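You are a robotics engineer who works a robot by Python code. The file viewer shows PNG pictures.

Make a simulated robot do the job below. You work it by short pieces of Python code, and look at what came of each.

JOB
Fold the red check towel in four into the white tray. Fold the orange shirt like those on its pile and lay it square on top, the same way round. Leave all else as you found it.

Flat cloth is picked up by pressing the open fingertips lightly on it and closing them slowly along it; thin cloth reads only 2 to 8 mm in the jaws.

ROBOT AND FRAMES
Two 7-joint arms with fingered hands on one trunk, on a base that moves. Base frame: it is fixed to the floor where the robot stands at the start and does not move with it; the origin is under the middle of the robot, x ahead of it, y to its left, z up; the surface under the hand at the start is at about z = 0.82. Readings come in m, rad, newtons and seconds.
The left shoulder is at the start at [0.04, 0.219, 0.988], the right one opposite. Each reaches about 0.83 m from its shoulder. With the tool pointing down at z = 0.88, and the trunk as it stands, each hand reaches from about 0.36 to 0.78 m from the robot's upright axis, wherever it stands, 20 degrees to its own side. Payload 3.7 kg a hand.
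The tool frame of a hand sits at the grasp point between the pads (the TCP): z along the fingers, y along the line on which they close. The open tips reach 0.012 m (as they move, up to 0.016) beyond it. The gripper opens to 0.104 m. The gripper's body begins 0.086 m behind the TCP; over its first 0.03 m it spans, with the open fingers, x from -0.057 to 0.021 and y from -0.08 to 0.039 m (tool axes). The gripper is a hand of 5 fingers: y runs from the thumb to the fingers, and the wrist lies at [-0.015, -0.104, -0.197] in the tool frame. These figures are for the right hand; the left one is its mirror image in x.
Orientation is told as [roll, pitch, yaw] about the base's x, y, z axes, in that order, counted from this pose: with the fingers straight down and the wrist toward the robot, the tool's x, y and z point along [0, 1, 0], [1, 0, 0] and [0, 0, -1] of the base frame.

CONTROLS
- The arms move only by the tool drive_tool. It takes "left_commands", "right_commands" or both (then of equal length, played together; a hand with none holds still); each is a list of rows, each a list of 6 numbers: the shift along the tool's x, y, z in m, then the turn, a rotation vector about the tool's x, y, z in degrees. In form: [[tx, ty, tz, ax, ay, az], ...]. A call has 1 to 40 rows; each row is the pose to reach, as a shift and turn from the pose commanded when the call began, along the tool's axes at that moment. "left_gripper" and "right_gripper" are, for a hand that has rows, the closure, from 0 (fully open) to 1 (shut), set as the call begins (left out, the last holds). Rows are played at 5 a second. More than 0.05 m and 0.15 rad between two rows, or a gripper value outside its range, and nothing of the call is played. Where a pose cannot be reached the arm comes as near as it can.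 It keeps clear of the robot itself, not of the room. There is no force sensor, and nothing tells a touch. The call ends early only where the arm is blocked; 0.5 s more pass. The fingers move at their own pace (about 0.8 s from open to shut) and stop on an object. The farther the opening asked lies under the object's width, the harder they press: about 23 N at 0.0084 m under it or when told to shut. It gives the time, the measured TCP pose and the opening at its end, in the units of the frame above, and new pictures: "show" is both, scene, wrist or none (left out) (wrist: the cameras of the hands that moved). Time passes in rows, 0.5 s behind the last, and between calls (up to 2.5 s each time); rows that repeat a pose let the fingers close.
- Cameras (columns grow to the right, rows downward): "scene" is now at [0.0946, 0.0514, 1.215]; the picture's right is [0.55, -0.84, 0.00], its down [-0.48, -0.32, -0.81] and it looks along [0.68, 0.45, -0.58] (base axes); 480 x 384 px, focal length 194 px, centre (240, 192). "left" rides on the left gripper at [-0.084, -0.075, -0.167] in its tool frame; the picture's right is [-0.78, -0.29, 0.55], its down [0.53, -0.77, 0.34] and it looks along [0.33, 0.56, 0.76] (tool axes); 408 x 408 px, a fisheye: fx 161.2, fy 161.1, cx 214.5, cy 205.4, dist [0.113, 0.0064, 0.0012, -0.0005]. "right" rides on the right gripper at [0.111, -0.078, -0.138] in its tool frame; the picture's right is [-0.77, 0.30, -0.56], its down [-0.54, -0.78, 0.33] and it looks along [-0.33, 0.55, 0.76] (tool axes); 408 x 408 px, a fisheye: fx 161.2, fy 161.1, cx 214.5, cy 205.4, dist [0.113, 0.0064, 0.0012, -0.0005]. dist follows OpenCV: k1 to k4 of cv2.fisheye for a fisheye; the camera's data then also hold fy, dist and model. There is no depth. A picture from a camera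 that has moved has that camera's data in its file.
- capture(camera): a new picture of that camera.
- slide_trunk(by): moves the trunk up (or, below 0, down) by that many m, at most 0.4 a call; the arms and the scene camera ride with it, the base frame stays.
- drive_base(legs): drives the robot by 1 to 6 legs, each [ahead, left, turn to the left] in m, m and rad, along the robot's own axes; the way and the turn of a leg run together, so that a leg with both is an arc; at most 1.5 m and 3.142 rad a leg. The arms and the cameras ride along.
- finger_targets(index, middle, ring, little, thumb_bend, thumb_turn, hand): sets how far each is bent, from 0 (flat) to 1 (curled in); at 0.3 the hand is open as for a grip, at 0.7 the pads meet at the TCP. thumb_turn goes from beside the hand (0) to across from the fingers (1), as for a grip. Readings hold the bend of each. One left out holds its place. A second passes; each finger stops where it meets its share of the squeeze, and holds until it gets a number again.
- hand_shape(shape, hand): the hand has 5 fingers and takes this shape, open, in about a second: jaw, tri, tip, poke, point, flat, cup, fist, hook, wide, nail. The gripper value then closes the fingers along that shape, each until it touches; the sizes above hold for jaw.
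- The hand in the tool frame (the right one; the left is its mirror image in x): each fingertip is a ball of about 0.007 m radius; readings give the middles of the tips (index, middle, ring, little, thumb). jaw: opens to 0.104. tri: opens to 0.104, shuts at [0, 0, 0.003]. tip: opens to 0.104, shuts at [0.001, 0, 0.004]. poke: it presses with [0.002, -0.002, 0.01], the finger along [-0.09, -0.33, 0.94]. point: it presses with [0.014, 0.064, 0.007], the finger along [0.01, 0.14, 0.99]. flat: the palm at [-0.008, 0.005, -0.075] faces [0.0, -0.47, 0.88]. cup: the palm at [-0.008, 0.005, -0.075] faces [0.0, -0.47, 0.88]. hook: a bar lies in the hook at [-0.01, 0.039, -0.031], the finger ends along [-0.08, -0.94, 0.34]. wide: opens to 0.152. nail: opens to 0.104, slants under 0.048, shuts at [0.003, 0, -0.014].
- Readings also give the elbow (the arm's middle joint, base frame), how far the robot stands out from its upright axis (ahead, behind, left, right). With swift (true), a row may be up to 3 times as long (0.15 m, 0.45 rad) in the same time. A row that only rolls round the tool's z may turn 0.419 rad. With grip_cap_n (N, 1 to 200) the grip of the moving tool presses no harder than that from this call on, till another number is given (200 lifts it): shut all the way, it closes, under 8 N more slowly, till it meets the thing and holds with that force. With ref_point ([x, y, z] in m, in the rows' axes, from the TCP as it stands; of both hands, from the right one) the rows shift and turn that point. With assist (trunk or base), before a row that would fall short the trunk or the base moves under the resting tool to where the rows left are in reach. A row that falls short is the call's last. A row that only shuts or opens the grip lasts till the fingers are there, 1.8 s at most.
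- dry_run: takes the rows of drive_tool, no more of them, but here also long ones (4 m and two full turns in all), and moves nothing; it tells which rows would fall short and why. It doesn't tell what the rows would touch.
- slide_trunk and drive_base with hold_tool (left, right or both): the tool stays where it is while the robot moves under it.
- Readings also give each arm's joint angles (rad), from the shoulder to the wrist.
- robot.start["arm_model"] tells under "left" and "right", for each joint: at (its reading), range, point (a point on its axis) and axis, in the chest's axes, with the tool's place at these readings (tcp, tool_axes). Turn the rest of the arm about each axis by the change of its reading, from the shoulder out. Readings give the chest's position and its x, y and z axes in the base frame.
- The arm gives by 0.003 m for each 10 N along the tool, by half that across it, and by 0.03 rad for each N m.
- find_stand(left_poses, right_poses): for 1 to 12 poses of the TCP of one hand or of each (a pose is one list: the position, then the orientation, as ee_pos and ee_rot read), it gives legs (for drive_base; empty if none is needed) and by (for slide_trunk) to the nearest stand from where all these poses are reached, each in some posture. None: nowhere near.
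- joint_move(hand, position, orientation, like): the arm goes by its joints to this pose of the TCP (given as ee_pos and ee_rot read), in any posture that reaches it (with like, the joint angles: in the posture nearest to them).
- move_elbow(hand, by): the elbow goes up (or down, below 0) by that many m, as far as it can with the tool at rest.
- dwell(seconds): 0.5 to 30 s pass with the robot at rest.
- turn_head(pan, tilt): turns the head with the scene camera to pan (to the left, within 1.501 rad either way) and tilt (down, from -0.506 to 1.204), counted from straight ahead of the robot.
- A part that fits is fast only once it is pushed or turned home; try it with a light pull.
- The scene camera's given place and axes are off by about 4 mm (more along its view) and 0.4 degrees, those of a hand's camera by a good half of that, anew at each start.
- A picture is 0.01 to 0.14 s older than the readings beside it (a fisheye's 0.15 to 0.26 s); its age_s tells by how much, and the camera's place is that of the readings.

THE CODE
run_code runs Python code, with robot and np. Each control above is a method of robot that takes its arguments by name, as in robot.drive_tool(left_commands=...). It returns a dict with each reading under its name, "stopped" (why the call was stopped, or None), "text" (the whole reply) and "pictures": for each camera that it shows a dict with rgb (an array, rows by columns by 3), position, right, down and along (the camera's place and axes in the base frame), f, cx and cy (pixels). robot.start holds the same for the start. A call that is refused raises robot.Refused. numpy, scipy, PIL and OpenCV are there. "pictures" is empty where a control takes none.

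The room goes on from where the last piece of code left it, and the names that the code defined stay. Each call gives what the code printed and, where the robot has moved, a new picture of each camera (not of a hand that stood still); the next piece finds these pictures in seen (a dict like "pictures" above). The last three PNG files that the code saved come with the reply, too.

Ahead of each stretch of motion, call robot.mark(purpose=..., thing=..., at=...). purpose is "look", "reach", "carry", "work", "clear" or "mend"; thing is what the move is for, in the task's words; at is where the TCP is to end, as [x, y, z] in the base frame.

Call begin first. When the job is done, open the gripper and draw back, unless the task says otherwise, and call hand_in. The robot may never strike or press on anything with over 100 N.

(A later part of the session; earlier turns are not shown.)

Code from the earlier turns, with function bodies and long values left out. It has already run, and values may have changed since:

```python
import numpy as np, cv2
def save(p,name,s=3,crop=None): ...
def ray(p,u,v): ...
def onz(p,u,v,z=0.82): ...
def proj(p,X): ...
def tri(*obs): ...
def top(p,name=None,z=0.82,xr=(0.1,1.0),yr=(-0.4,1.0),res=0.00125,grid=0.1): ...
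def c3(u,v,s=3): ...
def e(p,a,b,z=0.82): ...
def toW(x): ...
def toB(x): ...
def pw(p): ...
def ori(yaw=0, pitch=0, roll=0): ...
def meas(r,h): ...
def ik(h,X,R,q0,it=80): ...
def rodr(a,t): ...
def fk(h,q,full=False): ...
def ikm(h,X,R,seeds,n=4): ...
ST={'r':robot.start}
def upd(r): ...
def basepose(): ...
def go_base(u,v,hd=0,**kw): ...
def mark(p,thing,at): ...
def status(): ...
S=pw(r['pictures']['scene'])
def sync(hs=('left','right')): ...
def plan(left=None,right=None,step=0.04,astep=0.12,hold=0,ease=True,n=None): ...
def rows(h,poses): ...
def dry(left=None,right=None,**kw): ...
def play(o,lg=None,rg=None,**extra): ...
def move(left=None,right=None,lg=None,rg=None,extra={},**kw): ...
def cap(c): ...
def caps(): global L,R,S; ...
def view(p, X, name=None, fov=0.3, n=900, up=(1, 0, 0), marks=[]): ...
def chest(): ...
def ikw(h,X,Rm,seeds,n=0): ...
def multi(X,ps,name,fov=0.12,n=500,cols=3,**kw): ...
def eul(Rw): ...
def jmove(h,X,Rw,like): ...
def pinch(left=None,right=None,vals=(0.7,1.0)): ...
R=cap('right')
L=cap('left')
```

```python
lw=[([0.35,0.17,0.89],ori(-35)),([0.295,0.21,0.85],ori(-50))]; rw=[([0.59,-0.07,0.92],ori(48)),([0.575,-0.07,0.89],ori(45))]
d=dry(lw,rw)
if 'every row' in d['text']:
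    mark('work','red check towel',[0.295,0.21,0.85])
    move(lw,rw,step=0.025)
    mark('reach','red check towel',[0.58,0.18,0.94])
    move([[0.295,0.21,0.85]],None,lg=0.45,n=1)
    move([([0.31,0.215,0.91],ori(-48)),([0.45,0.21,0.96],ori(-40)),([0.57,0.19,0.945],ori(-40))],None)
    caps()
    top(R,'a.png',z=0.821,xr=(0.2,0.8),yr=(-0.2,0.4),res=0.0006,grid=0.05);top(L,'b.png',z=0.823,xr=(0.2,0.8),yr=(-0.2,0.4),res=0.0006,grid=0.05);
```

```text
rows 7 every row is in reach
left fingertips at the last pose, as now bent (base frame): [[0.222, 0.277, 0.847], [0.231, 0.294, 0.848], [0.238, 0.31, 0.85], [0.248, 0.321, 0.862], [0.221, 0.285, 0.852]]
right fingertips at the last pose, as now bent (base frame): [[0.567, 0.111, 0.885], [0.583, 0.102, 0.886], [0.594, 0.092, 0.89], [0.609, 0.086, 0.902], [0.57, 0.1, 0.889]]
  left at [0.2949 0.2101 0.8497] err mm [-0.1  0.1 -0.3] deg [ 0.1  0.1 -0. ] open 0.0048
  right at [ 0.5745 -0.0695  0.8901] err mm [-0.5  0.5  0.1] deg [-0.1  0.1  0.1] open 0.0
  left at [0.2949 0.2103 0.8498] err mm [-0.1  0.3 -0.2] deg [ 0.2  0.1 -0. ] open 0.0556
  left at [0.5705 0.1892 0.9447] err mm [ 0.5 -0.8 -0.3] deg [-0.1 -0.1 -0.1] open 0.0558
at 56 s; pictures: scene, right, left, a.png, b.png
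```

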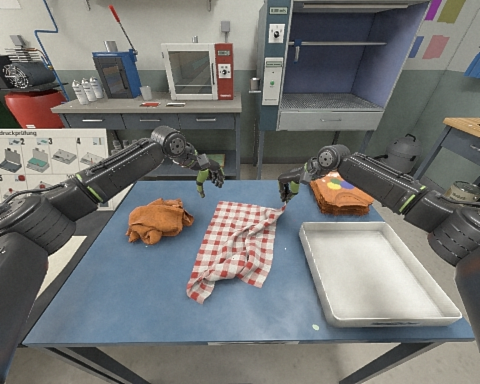

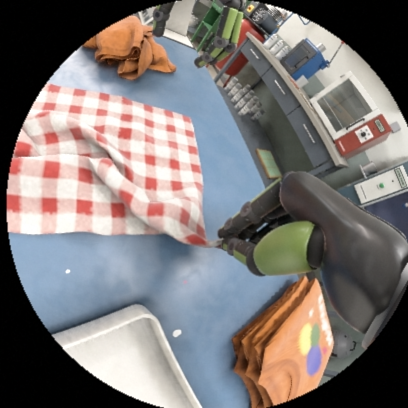

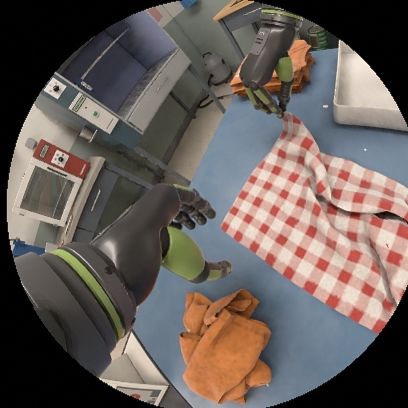

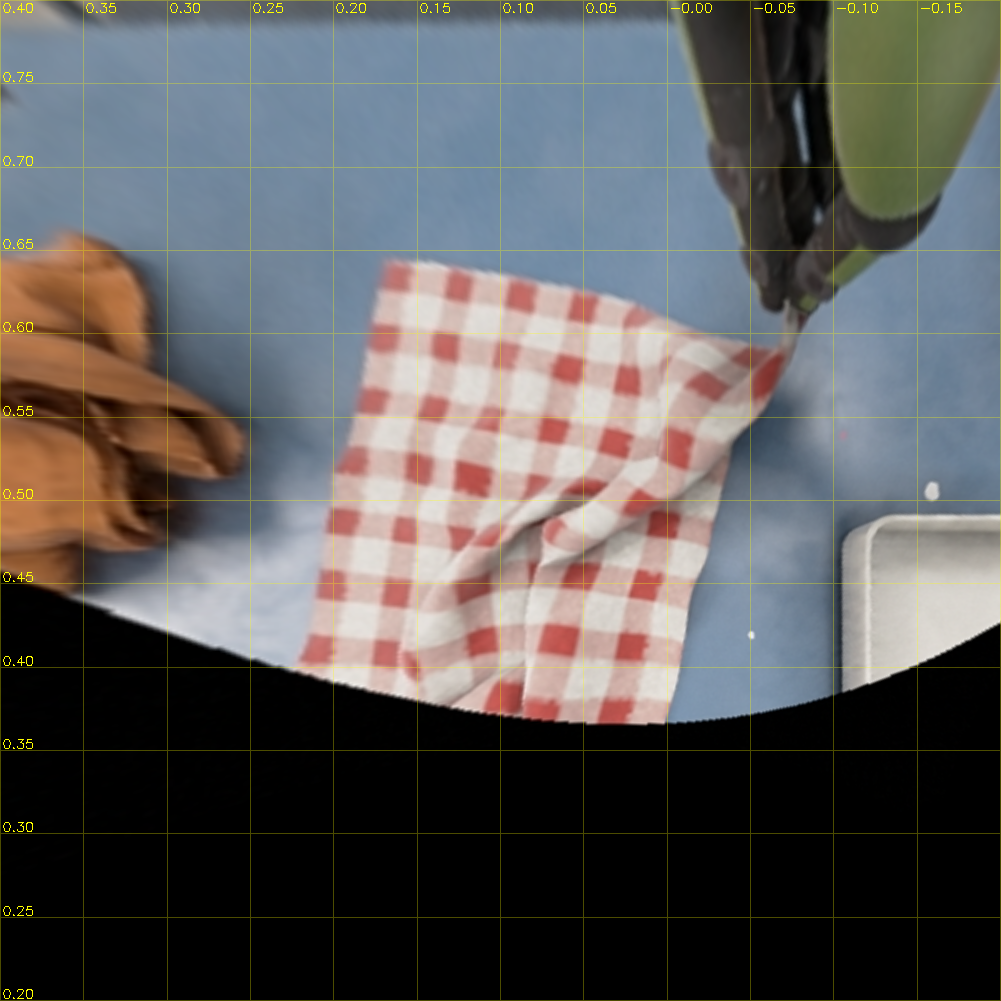

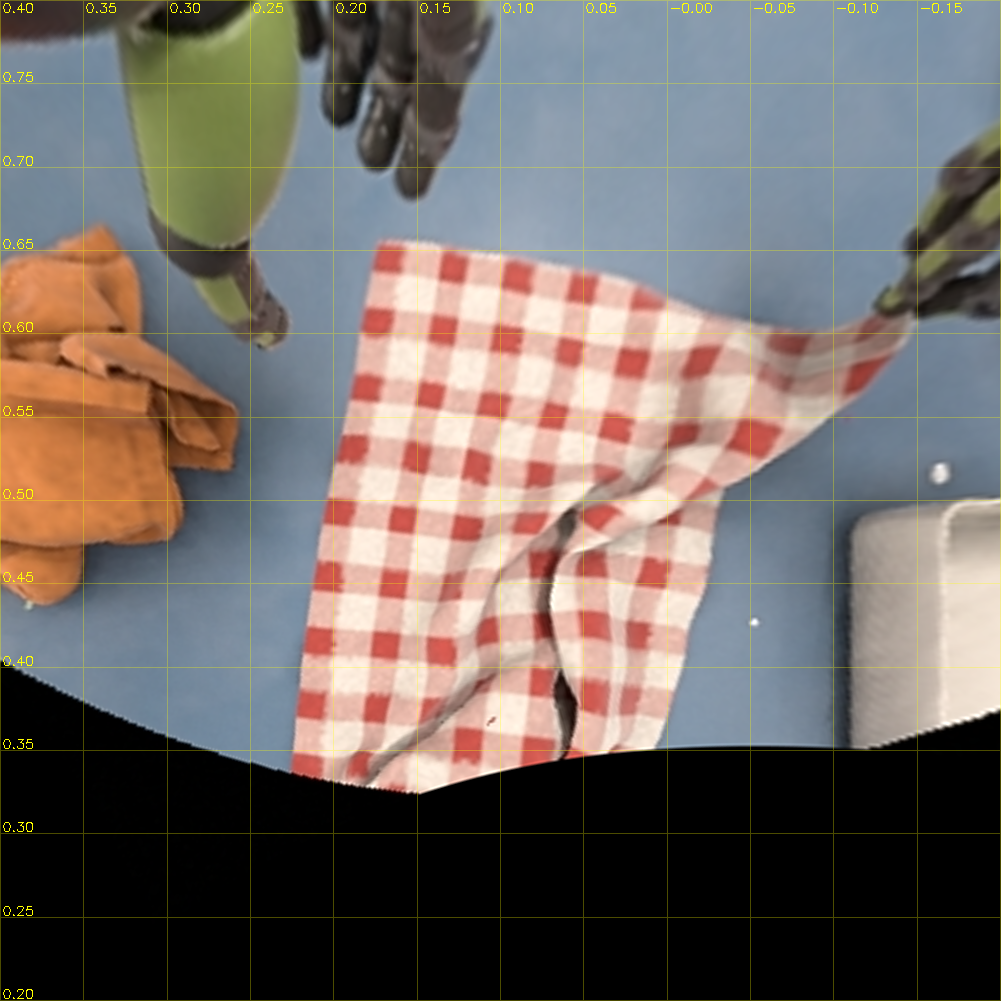

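```python
G=[0.635,0.158]
lw=[([G[0],G[1],0.87],ori(-45)),([G[0],G[1],0.8325],ori(-45))]
d=dry(lw,None)
if 'every row' in d['text']:
    mark('reach','red check towel',[*G,0.8325])
    move(lw,None,lg=0.62,step=0.02)
    L=cap('left'); view(L,[*G,0.83],'a.png',fov=0.14,up=(0,0,1),n=600,marks=[[*G,0.825]]);
```

```text
rows 6 every row is in reach
left fingertips at the last pose, as now bent (base frame): [[0.589, 0.318, 0.829], [0.596, 0.333, 0.828], [0.604, 0.348, 0.832], [0.613, 0.359, 0.844], [0.527, 0.357, 0.829]]
  left at [0.6367 0.1562 0.8363] err mm [ 1.7 -1.8  3.8] deg [-0.2 -0.2 -0.2] open 0.0396
at 59 s; pictures: scene, left, a.png
```

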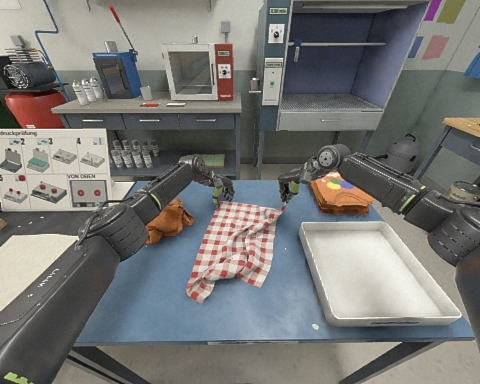

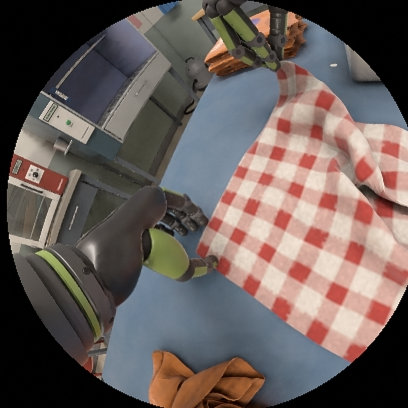

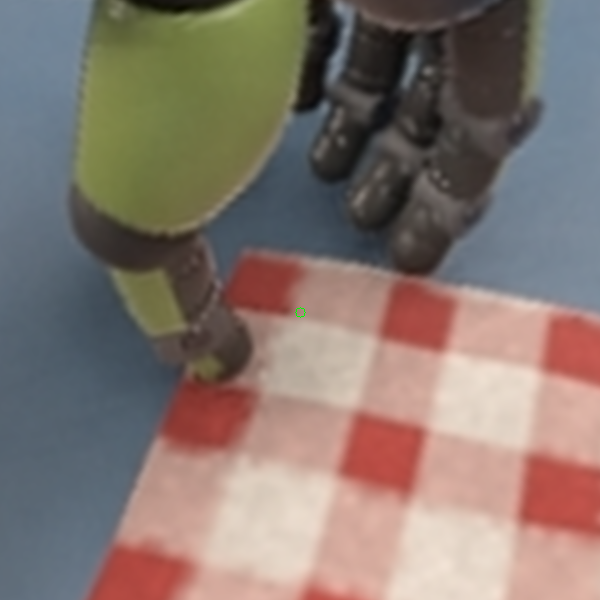

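```python
pinch(left=[G[0]-0.002,G[1]-0.001,0.832],vals=(0.8,1.0))
print(ST['r']['left_fingertips'],ST['r']['left_bend'])
mark('work','red check towel',[0.60,0.165,0.89])
move([[0.63,0.158,0.855],[0.60,0.165,0.89]],None,step=0.02)
print(ST['r']['left_fingertips'],ST['r']['left_bend'])
caps()
multi([0.6,0.165,0.88],[L,R,S],'a.png',fov=0.2,up=(0,0,1));
```

```text
left at [0.6344 0.1564 0.8363] err mm [ 1.4 -0.6  4.3] deg [ 0.2  0.  -0.2] open 0.0292
  left at [0.6345 0.1562 0.8367] err mm [ 1.5 -0.8  4.7] deg [ 0.2 -0.  -0.2] open 0.0084
[[-0.0065, 0.0104, 0.0044], [0.0113, 0.0119, 0.0043], [0.0283, 0.0098, 0.0009], [0.0425, 0.0109, -0.012], [0.0001, -0.0143, 0.0027]] [0.67, 0.67, 0.68, 0.69, 0.66, 1.0]
  left at [0.6001 0.1649 0.8892] err mm [ 0.1 -0.1 -0.8] deg [ 0.1  0.1 -0.2] open 0.0
[[-0.0057, 0.0009, 0.0045], [0.0069, 0.004, 0.0052], [0.0286, 0.0004, -0.0001], [0.0436, 0.0023, -0.0125], [0.0004, -0.0054, 0.0033]] [0.7, 0.7, 0.72, 0.72, 0.7, 1.0]
at 64 s; pictures: scene, left, a.png
```

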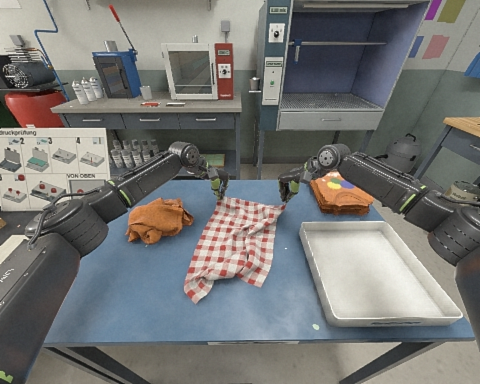

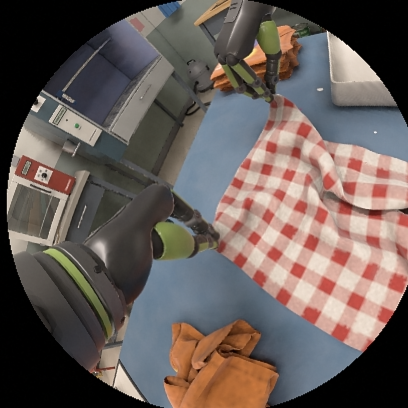

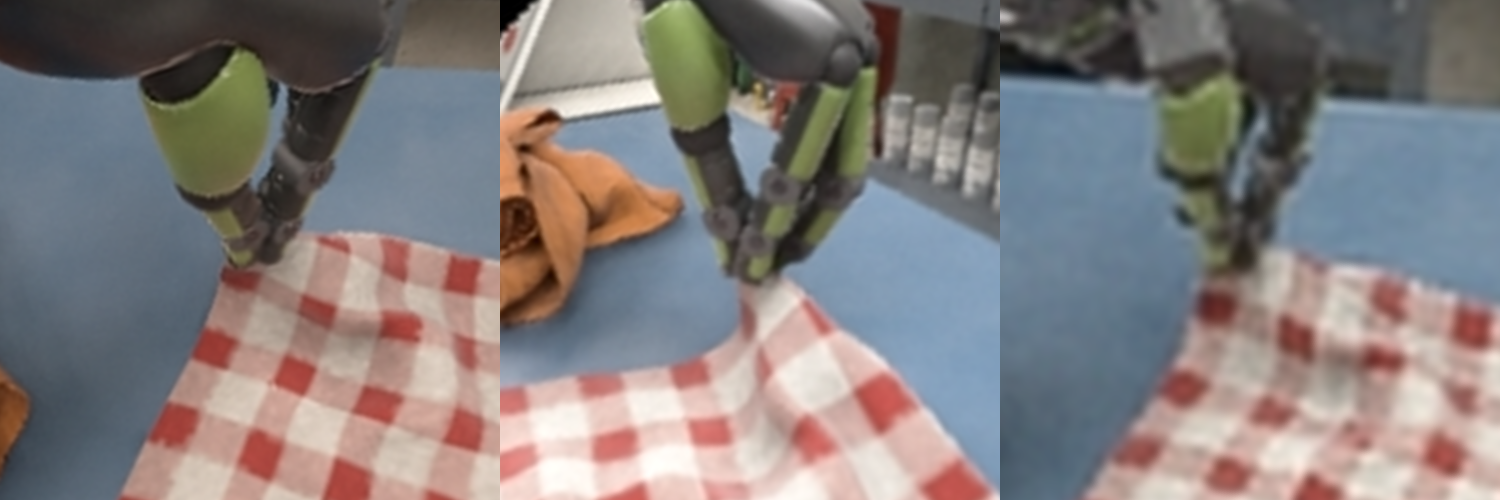

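```python
lw=[([0.54,0.19,1.0],ori(-45,10)),([0.46,0.205,1.15],ori(-45,25)),([0.44,0.207,1.24],ori(-45,35))]
rw=[([0.54,-0.055,1.0],ori(45,10)),([0.46,-0.045,1.15],ori(45,25)),([0.44,-0.047,1.24],ori(45,35))]
d=dry(lw,rw,step=0.035)
if 'every row' in d['text']:
    mark('work','red check towel',[0.44,0.207,1.24])
    move(lw,rw,step=0.035); status()
    caps(); save(S,'s.png',3)
    multi([0.44,0.08,1.05],[L,R],'a.png',fov=0.6,n=700,cols=2,up=(0,0,1));
```

```text
rows 13 every row is in reach
left fingertips at the last pose, as now bent (base frame): [[0.359, 0.322, 1.237], [0.368, 0.331, 1.237], [0.372, 0.353, 1.24], [0.374, 0.369, 1.251], [0.357, 0.329, 1.234]]
right fingertips at the last pose, as now bent (base frame): [[0.432, 0.095, 1.239], [0.448, 0.085, 1.239], [0.458, 0.073, 1.24], [0.47, 0.061, 1.251], [0.434, 0.083, 1.237]]
  left at [0.4405 0.2066 1.2396] err mm [ 0.5 -0.4 -0.4] deg [-0.1  0.1  0.1] open 0.0
  right at [ 0.4399 -0.0472  1.2408] err mm [-0.1 -0.2  0.8] deg [ 0.  -0.  -0.1] open 0.0
left [0.4405 0.2066 1.2396] yaw -44.8 pitch 35.0 roll -0.1 open 0.0 q [ 1.74  0.87 -0.96  1.82  1.57 -1.03  0.29] elb [0.19 0.55 1.15]
right [ 0.4399 -0.0472  1.2408] yaw 44.9 pitch 35.0 roll -0.0 open 0.0 q [ 1.79  0.98 -1.03  1.8   1.7  -0.99  0.18] elb [ 0.17 -0.38  1.16]
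chest [-0.057  0.097  1.106] t 69.5
at 70 s; pictures: scene, right, left, s.png, a.png
```

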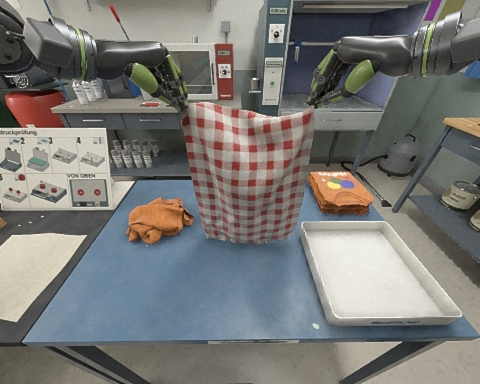

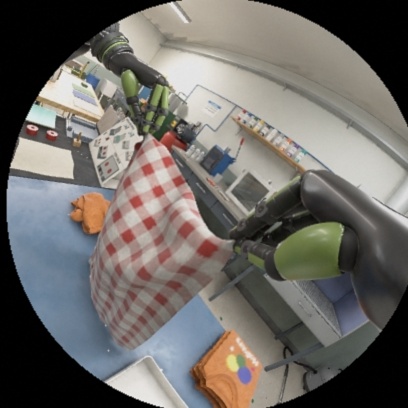

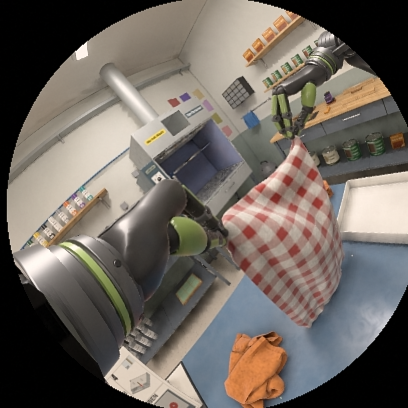

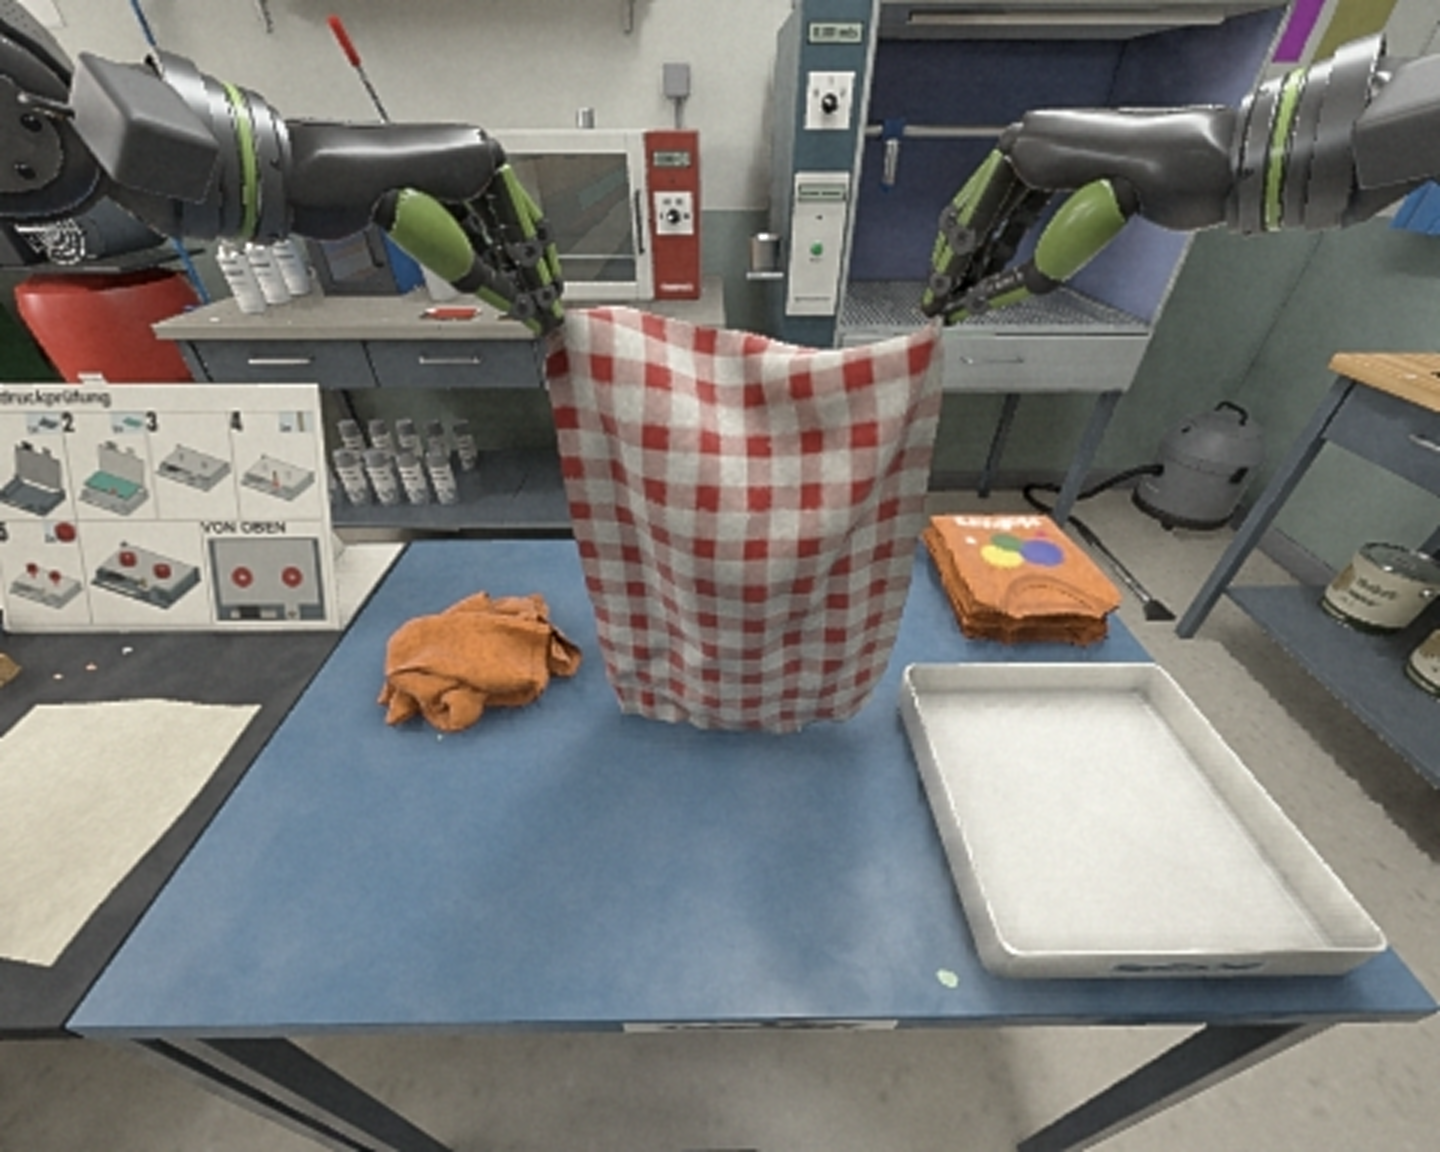

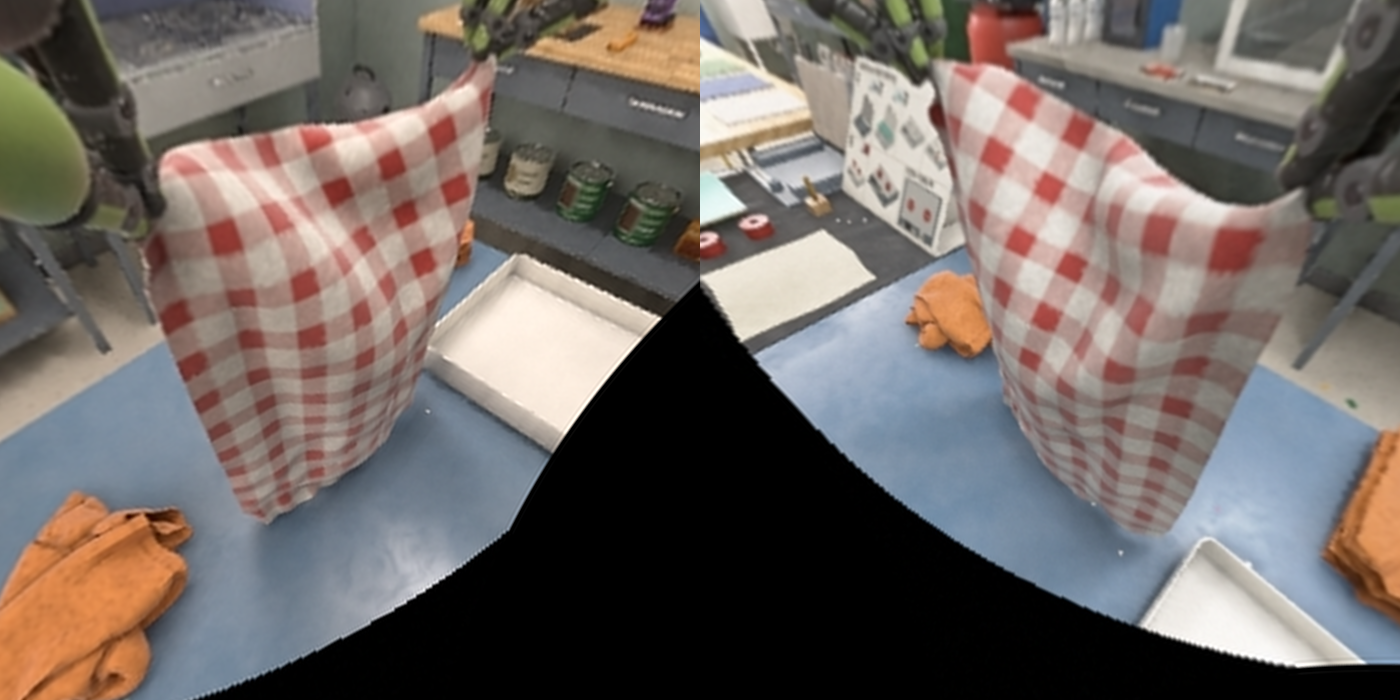

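```python
print('bottom',tri((S,*c3(622,712)),(L,308,326)))
def both(pts,half,vc,yaw=45):
    lw=[([u,vc+half,z],ori(-yaw,p)) for u,z,p in pts]; rw=[([u,vc-half,z],ori(yaw,p)) for u,z,p in pts]; return lw,rw
lw,rw=both([(0.34,1.24,35),(0.305,1.225,35),(0.345,1.19,35),(0.42,1.13,30),(0.50,1.055,25),(0.575,0.985,25)],0.136,0.08)
d=dry(lw,rw,step=0.025)
if 'every row' in d['text']:
    mark('work','red check towel',[0.575,0.216,0.985])
    move(lw,rw,step=0.025); status()
    caps(); save(S,'s.png',3)
    top(R,'a.png',z=0.821,xr=(0.2,0.7),yr=(-0.15,0.35),res=0.0006,grid=0.05);top(S,'b.png',z=0.823,xr=(0.2,0.7),yr=(-0.15,0.35),res=0.0006,grid=0.05);
```

```text
bottom (array([0.4595, 0.1998, 0.8316]), [0.0072, 0.0072])
rows 22 every row is in reach
left fingertips at the last pose, as now bent (base frame): [[0.484, 0.371, 0.982], [0.494, 0.38, 0.982], [0.498, 0.402, 0.985], [0.502, 0.417, 0.997], [0.483, 0.379, 0.979]]
right fingertips at the last pose, as now bent (base frame): [[0.563, 0.125, 0.982], [0.578, 0.117, 0.982], [0.589, 0.105, 0.985], [0.602, 0.095, 0.997], [0.566, 0.114, 0.982]]
  left at [0.5755 0.2162 0.984 ] err mm [ 0.5  0.2 -1. ] deg [-0.1  0.1 -0. ] open 0.0
  right at [ 0.5745 -0.0555  0.985 ] err mm [-0.5  0.5 -0. ] deg [-0.1  0.1 -0.1] open 0.0
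left [0.5755 0.2162 0.984 ] yaw -45.0 pitch 25.0 roll -0.1 open 0.0 q [ 1.33  0.73 -1.15  1.47  1.51 -0.73 -0.16] elb [0.22 0.52 1.06]
right [ 0.5745 -0.0555  0.985 ] yaw 44.9 pitch 24.9 roll 0.0 open 0.0 q [ 1.38  0.82 -1.24  1.47  1.66 -0.69 -0.27] elb [ 0.21 -0.34  1.07]
chest [-0.056  0.097  1.107] t 76.9
at 77 s; pictures: scene, right, left, s.png, a.png, b.png
```

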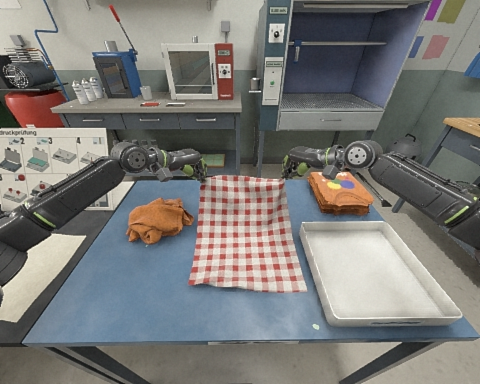

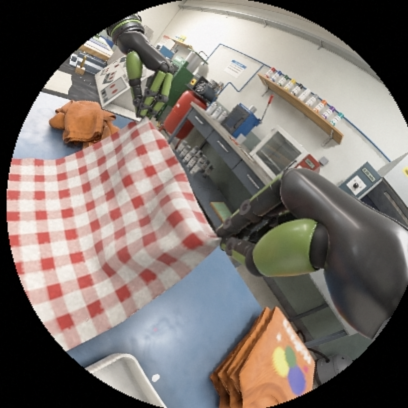

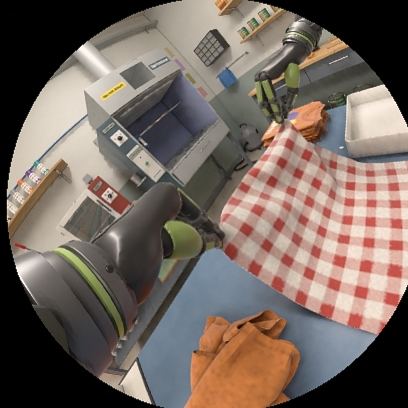

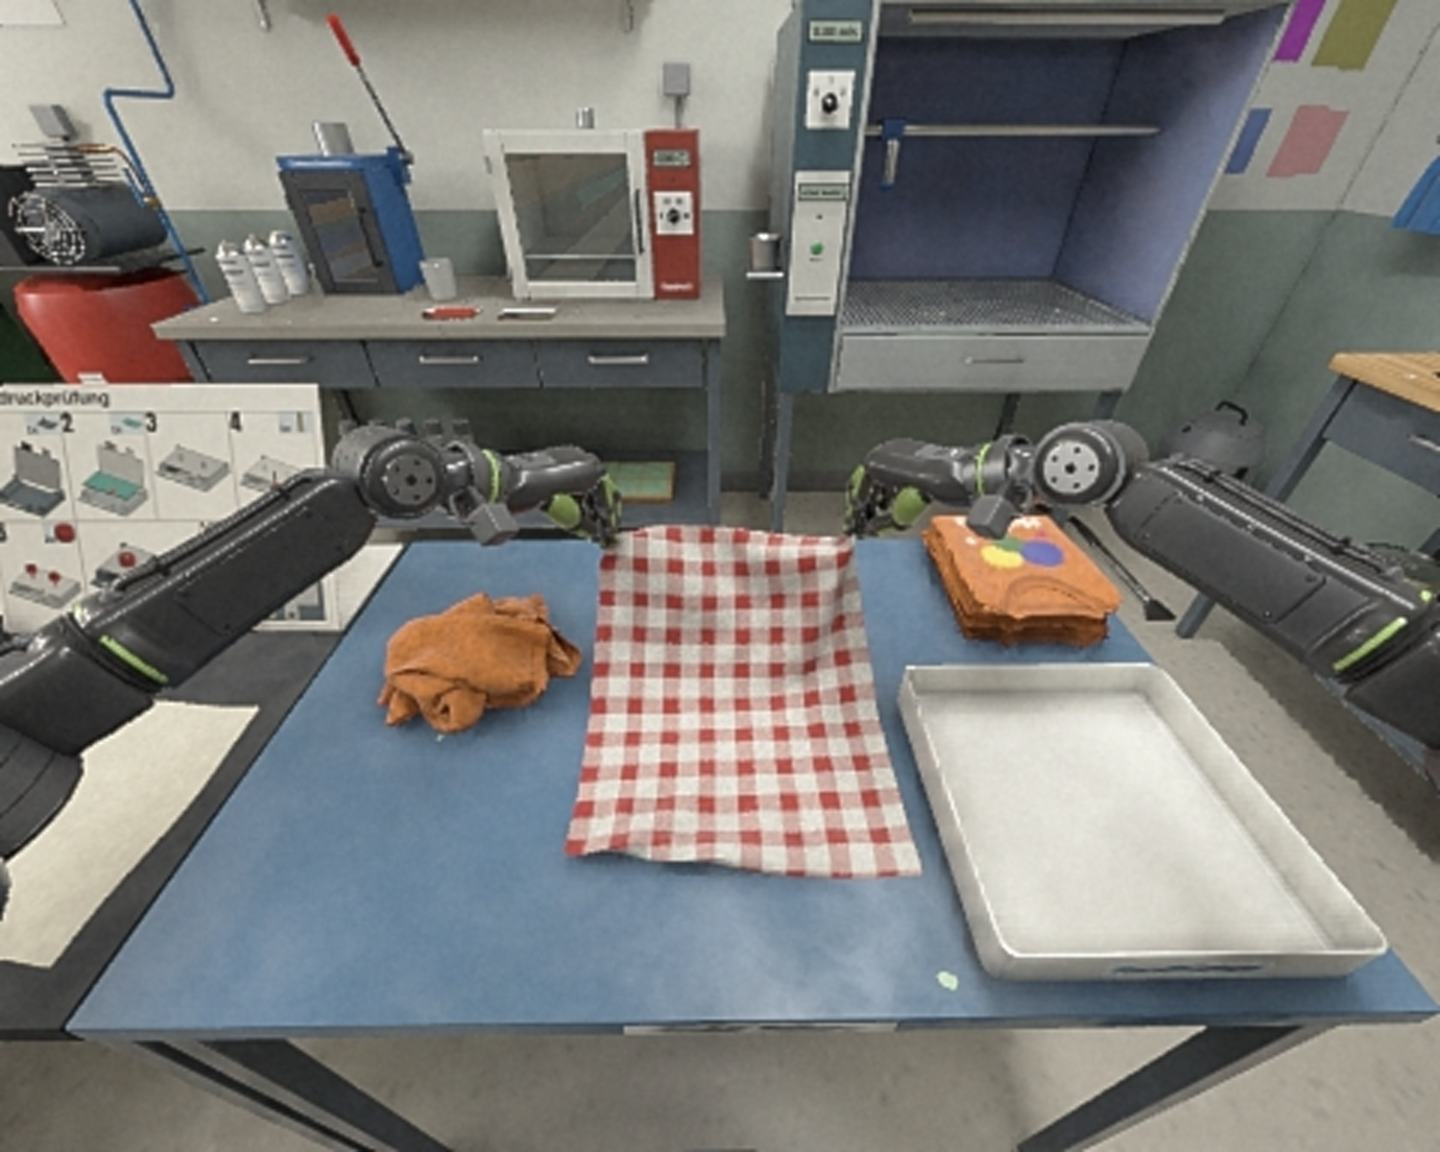

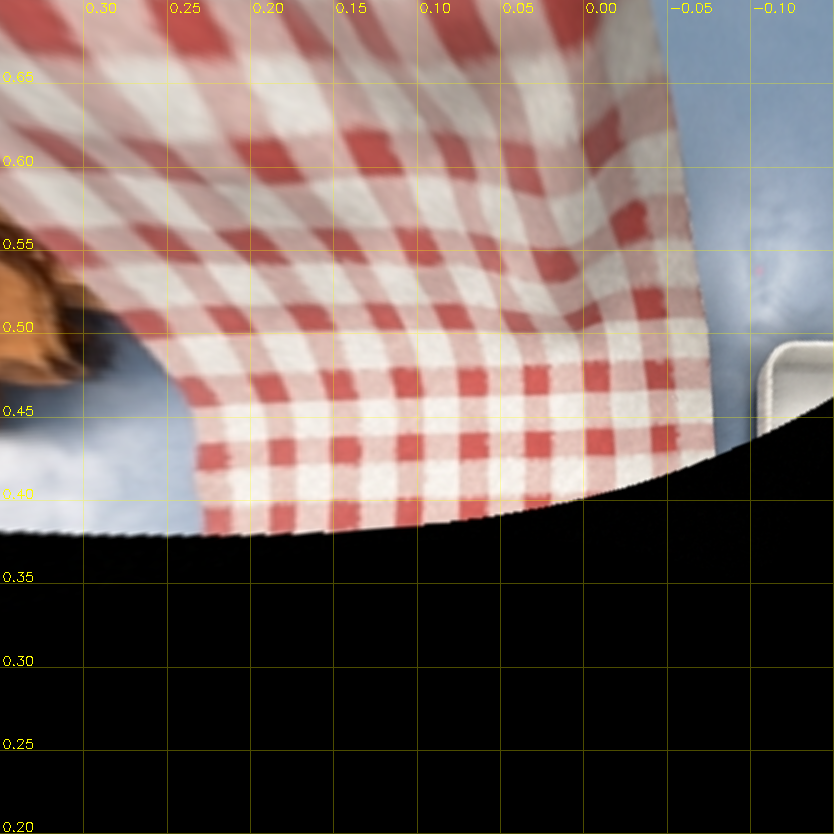

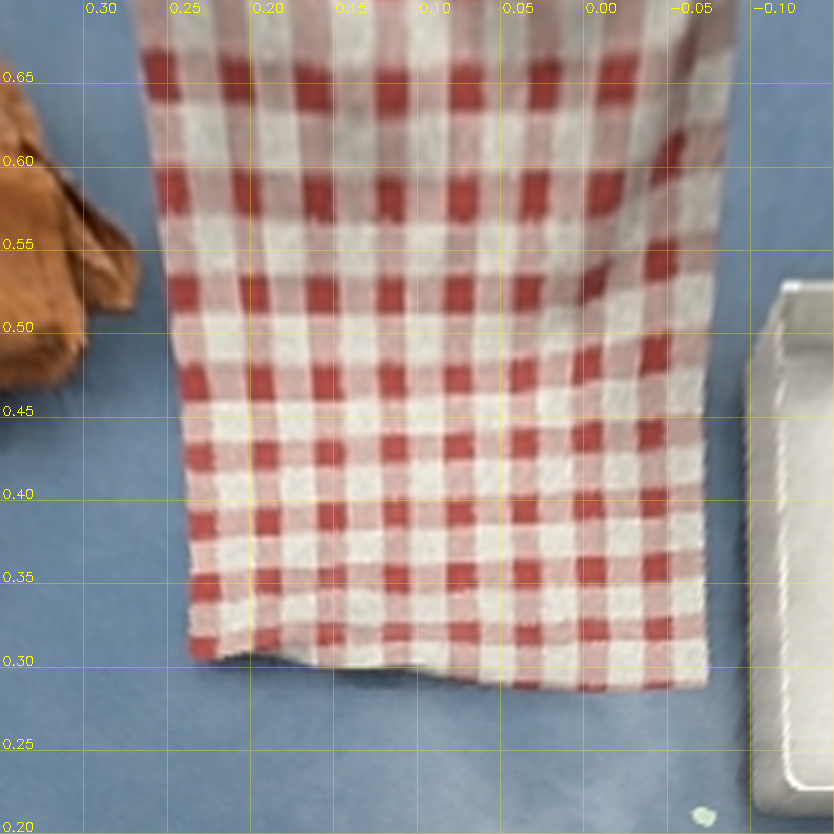

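```python
lw,rw=both([(0.655,0.975,28)],0.136,0.08)
d=dry(lw,rw,step=0.02)
if 'every row' in d['text']:
    mark('work','red check towel',[0.655,0.216,0.975])
    move(lw,rw,step=0.02)
    caps()
    top(S,'b.png',z=0.823,xr=(0.2,0.7),yr=(-0.15,0.35),res=0.0006,grid=0.05);
```

```text
rows 6 every row is in reach
left fingertips at the last pose, as now bent (base frame): [[0.561, 0.394, 0.972], [0.571, 0.404, 0.972], [0.574, 0.426, 0.975], [0.578, 0.441, 0.986], [0.56, 0.403, 0.969]]
right fingertips at the last pose, as now bent (base frame): [[0.64, 0.15, 0.973], [0.654, 0.141, 0.972], [0.666, 0.129, 0.975], [0.678, 0.118, 0.986], [0.642, 0.138, 0.972]]
  left at [0.6557 0.2163 0.974 ] err mm [ 0.7  0.3 -1. ] deg [-0.1 -0.1  0.2] open 0.0
  right at [ 0.6544 -0.0553  0.9748] err mm [-0.6  0.7 -0.2] deg [-0.2  0.1  0. ] open 0.0
at 81 s; pictures: scene, right, left, b.png
```

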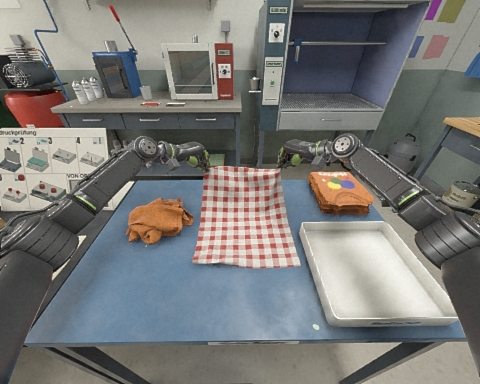

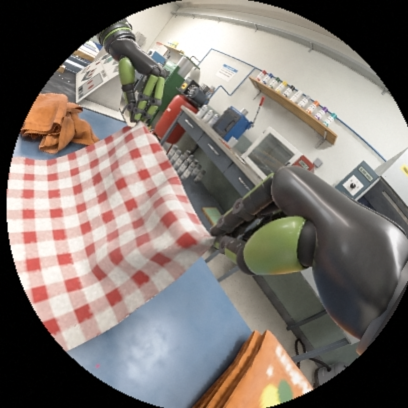

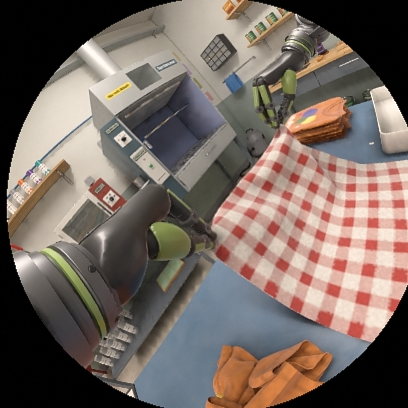

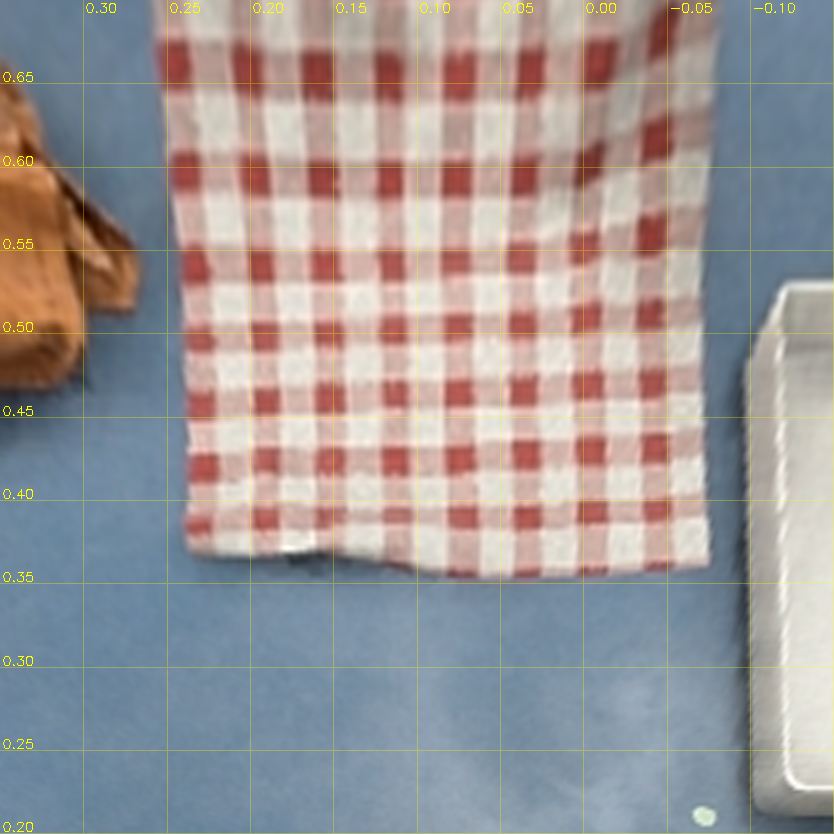

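```python
lw,rw=both([(0.60,0.99,25),(0.53,0.985,22),(0.46,0.955,20),(0.405,0.90,18),(0.382,0.852,15)],0.137,0.08)
d=dry(lw,rw,step=0.025)
if 'every row' in d['text']:
    mark('work','red check towel',[0.382,0.217,0.852])
    move(lw,rw,step=0.025); status()
    caps()
    view(L,[0.37,0.22,0.835],'a.png',fov=0.2,up=(0,0,1),n=700);view(R,[0.37,-0.06,0.835],'b.png',fov=0.2,up=(0,0,1),n=700)
    top(S,'c.png',z=0.826,xr=(0.25,0.7),yr=(-0.15,0.35),res=0.0006,grid=0.05);
```

```text
rows 15 every row is in reach
left fingertips at the last pose, as now bent (base frame): [[0.299, 0.315, 0.848], [0.309, 0.324, 0.847], [0.313, 0.346, 0.852], [0.319, 0.359, 0.864], [0.297, 0.323, 0.847]]
right fingertips at the last pose, as now bent (base frame): [[0.379, 0.067, 0.848], [0.394, 0.059, 0.848], [0.405, 0.047, 0.852], [0.419, 0.038, 0.864], [0.382, 0.055, 0.85]]
  left at [0.3822 0.2167 0.8524] err mm [ 0.2 -0.3  0.4] deg [-0.2 -0.  -0.1] open 0.0
  right at [ 0.3828 -0.0572  0.8523] err mm [ 0.8 -0.2  0.3] deg [ 0.   0.2 -0. ] open 0.0
left [0.3822 0.2167 0.8524] yaw -45.1 pitch 15.1 roll -0.1 open 0.0 q [ 1.02  1.06 -1.27  2.18  0.9  -0.71  0.46] elb [0.13 0.58 1.02]
right [ 0.3828 -0.0572  0.8523] yaw 44.9 pitch 14.9 roll 0.1 open 0.0 q [ 1.12  1.18 -1.39  2.17  1.01 -0.6   0.37] elb [ 0.11 -0.41  1.05]
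chest [-0.058  0.097  1.108] t 87.9
at 88 s; pictures: scene, right, left, a.png, b.png, c.png
```

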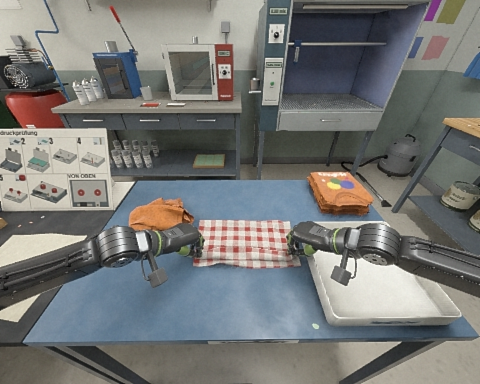

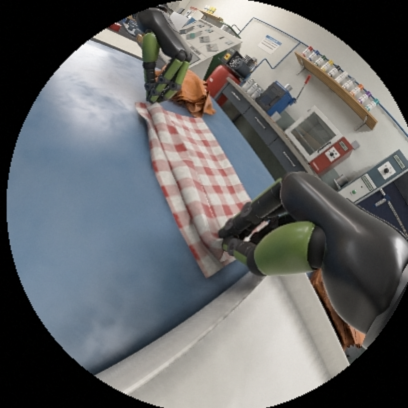

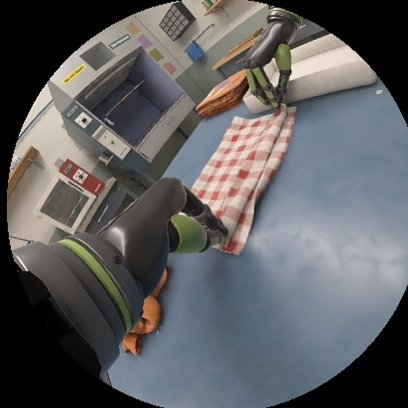

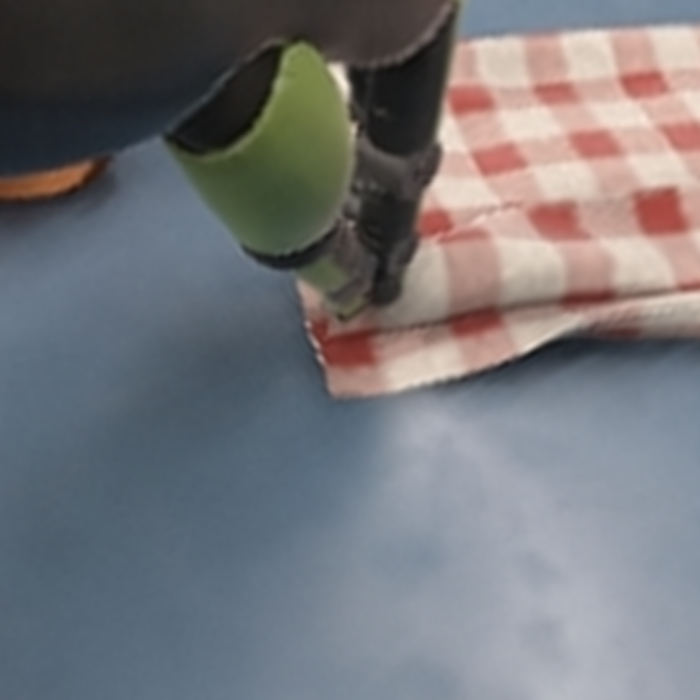

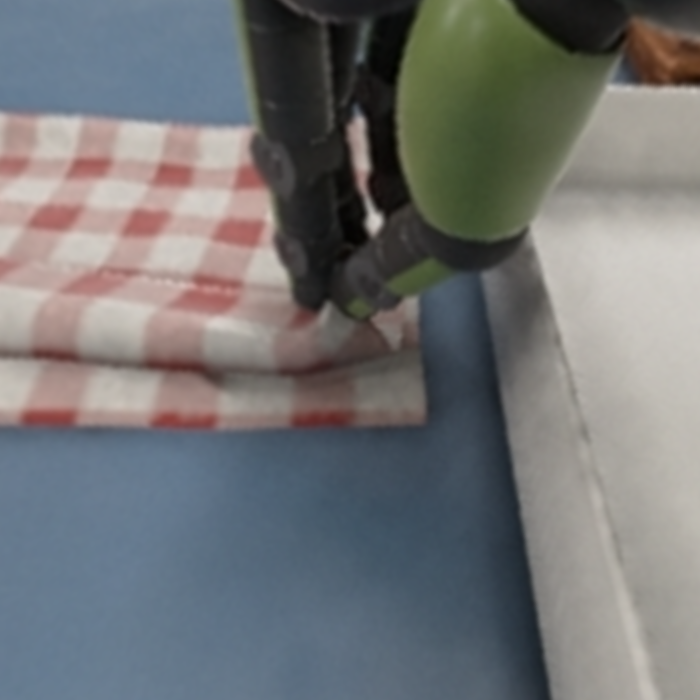

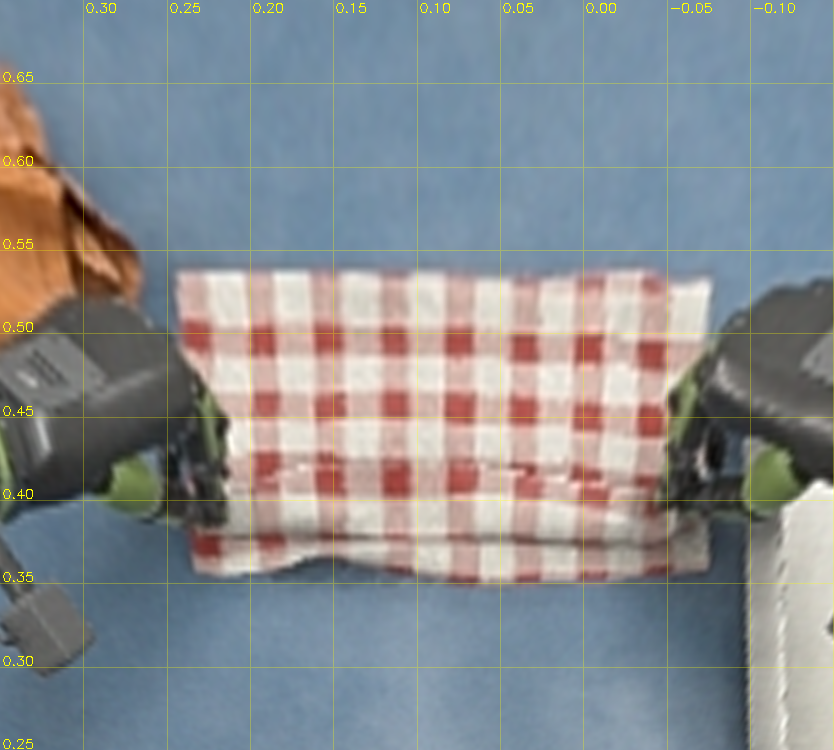

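```python
def redblobs(p,z,xr,yr,res=0.001):
    im=top(p,None,z=z,xr=xr,yr=yr,res=res,grid=0).astype(float)
    m=((im[...,0]>1.75*im[...,1])&(np.abs(im[...,1]-im[...,2])<22)&(im[...,0]>70)).astype(np.uint8)
    n,lab,st,ce=cv2.connectedComponentsWithStats(m)
    return np.array(sorted([(round(xr[1]-c[1]*res,3),round(yr[1]-c[0]*res,3),s[4]) for c,s in zip(ce[1:],st[1:]) if s[4]>60],key=lambda a:(-round(a[1]/0.038),a[0])))
for z in(0.826,0.834):
  for nme,p in(('S',S),('L',L),('R',R)):
    b=redblobs(p,z,(0.33,0.6),(0.05,0.135)); print(z,nme,b[:,:2].tolist())
```

```text
0.826 S [[0.412, 0.112], [0.457, 0.113], [0.496, 0.114], [0.412, 0.074], [0.455, 0.074], [0.495, 0.075]]
0.826 L [[0.424, 0.133], [0.42, 0.097], [0.505, 0.064], [0.419, 0.056]]
0.826 R [[0.409, 0.105]]
0.834 S [[0.406, 0.112], [0.451, 0.113], [0.489, 0.113], [0.406, 0.074], [0.448, 0.075], [0.488, 0.075]]
0.834 L [[0.412, 0.104], [0.411, 0.064], [0.493, 0.072]]
0.834 R [[0.4, 0.095]]
at 88 s; pictures: none, as the robot has not moved
```

```python
lw,rw=both([(0.43,0.91,20),(0.51,0.965,25),(0.575,0.965,28),(0.54,0.93,28),(0.48,0.89,28),(0.425,0.865,28)],0.138,0.08)
d=dry(lw,rw,step=0.025)
if 'every row' in d['text']:
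    mark('mend','red check towel',[0.425,0.218,0.865])
    move(lw,rw,step=0.025)
    caps()
    view(L,[0.42,0.10,0.84],'a.png',fov=0.35,up=(0,0,1),n=700);view(R,[0.42,0.05,0.84],'b.png',fov=0.35,up=(0,0,1),n=700)
    top(S,'c.png',z=0.83,xr=(0.25,0.7),yr=(-0.15,0.35),res=0.0006,grid=0.05);
    print(redblobs(S,0.83,(0.33,0.6),(0.05,0.135)))
```

```text
rows 19 every row is in reach
left fingertips at the last pose, as now bent (base frame): [[0.341, 0.328, 0.862], [0.351, 0.337, 0.862], [0.354, 0.359, 0.865], [0.358, 0.374, 0.877], [0.339, 0.337, 0.859]]
right fingertips at the last pose, as now bent (base frame): [[0.421, 0.08, 0.863], [0.435, 0.071, 0.862], [0.447, 0.058, 0.865], [0.459, 0.048, 0.877], [0.423, 0.067, 0.862]]
  left at [0.4253 0.2179 0.8653] err mm [ 0.3 -0.1  0.3] deg [-0.1 -0.1 -0.1] open 0.0
  right at [ 0.4251 -0.0583  0.8655] err mm [ 0.1 -0.3  0.5] deg [0.1 0.2 0.1] open 0.0
[[4.15e-01 1.11e-01 1.45e+02]
 [4.69e-01 1.13e-01 2.40e+02]
 [5.04e-01 1.11e-01 2.34e+02]
 [4.18e-01 7.30e-02 1.70e+02]
 [4.68e-01 7.40e-02 2.82e+02]
 [5.02e-01 7.20e-02 3.04e+02]]
at 94 s; pictures: scene, right, left, a.png, b.png, c.png
```

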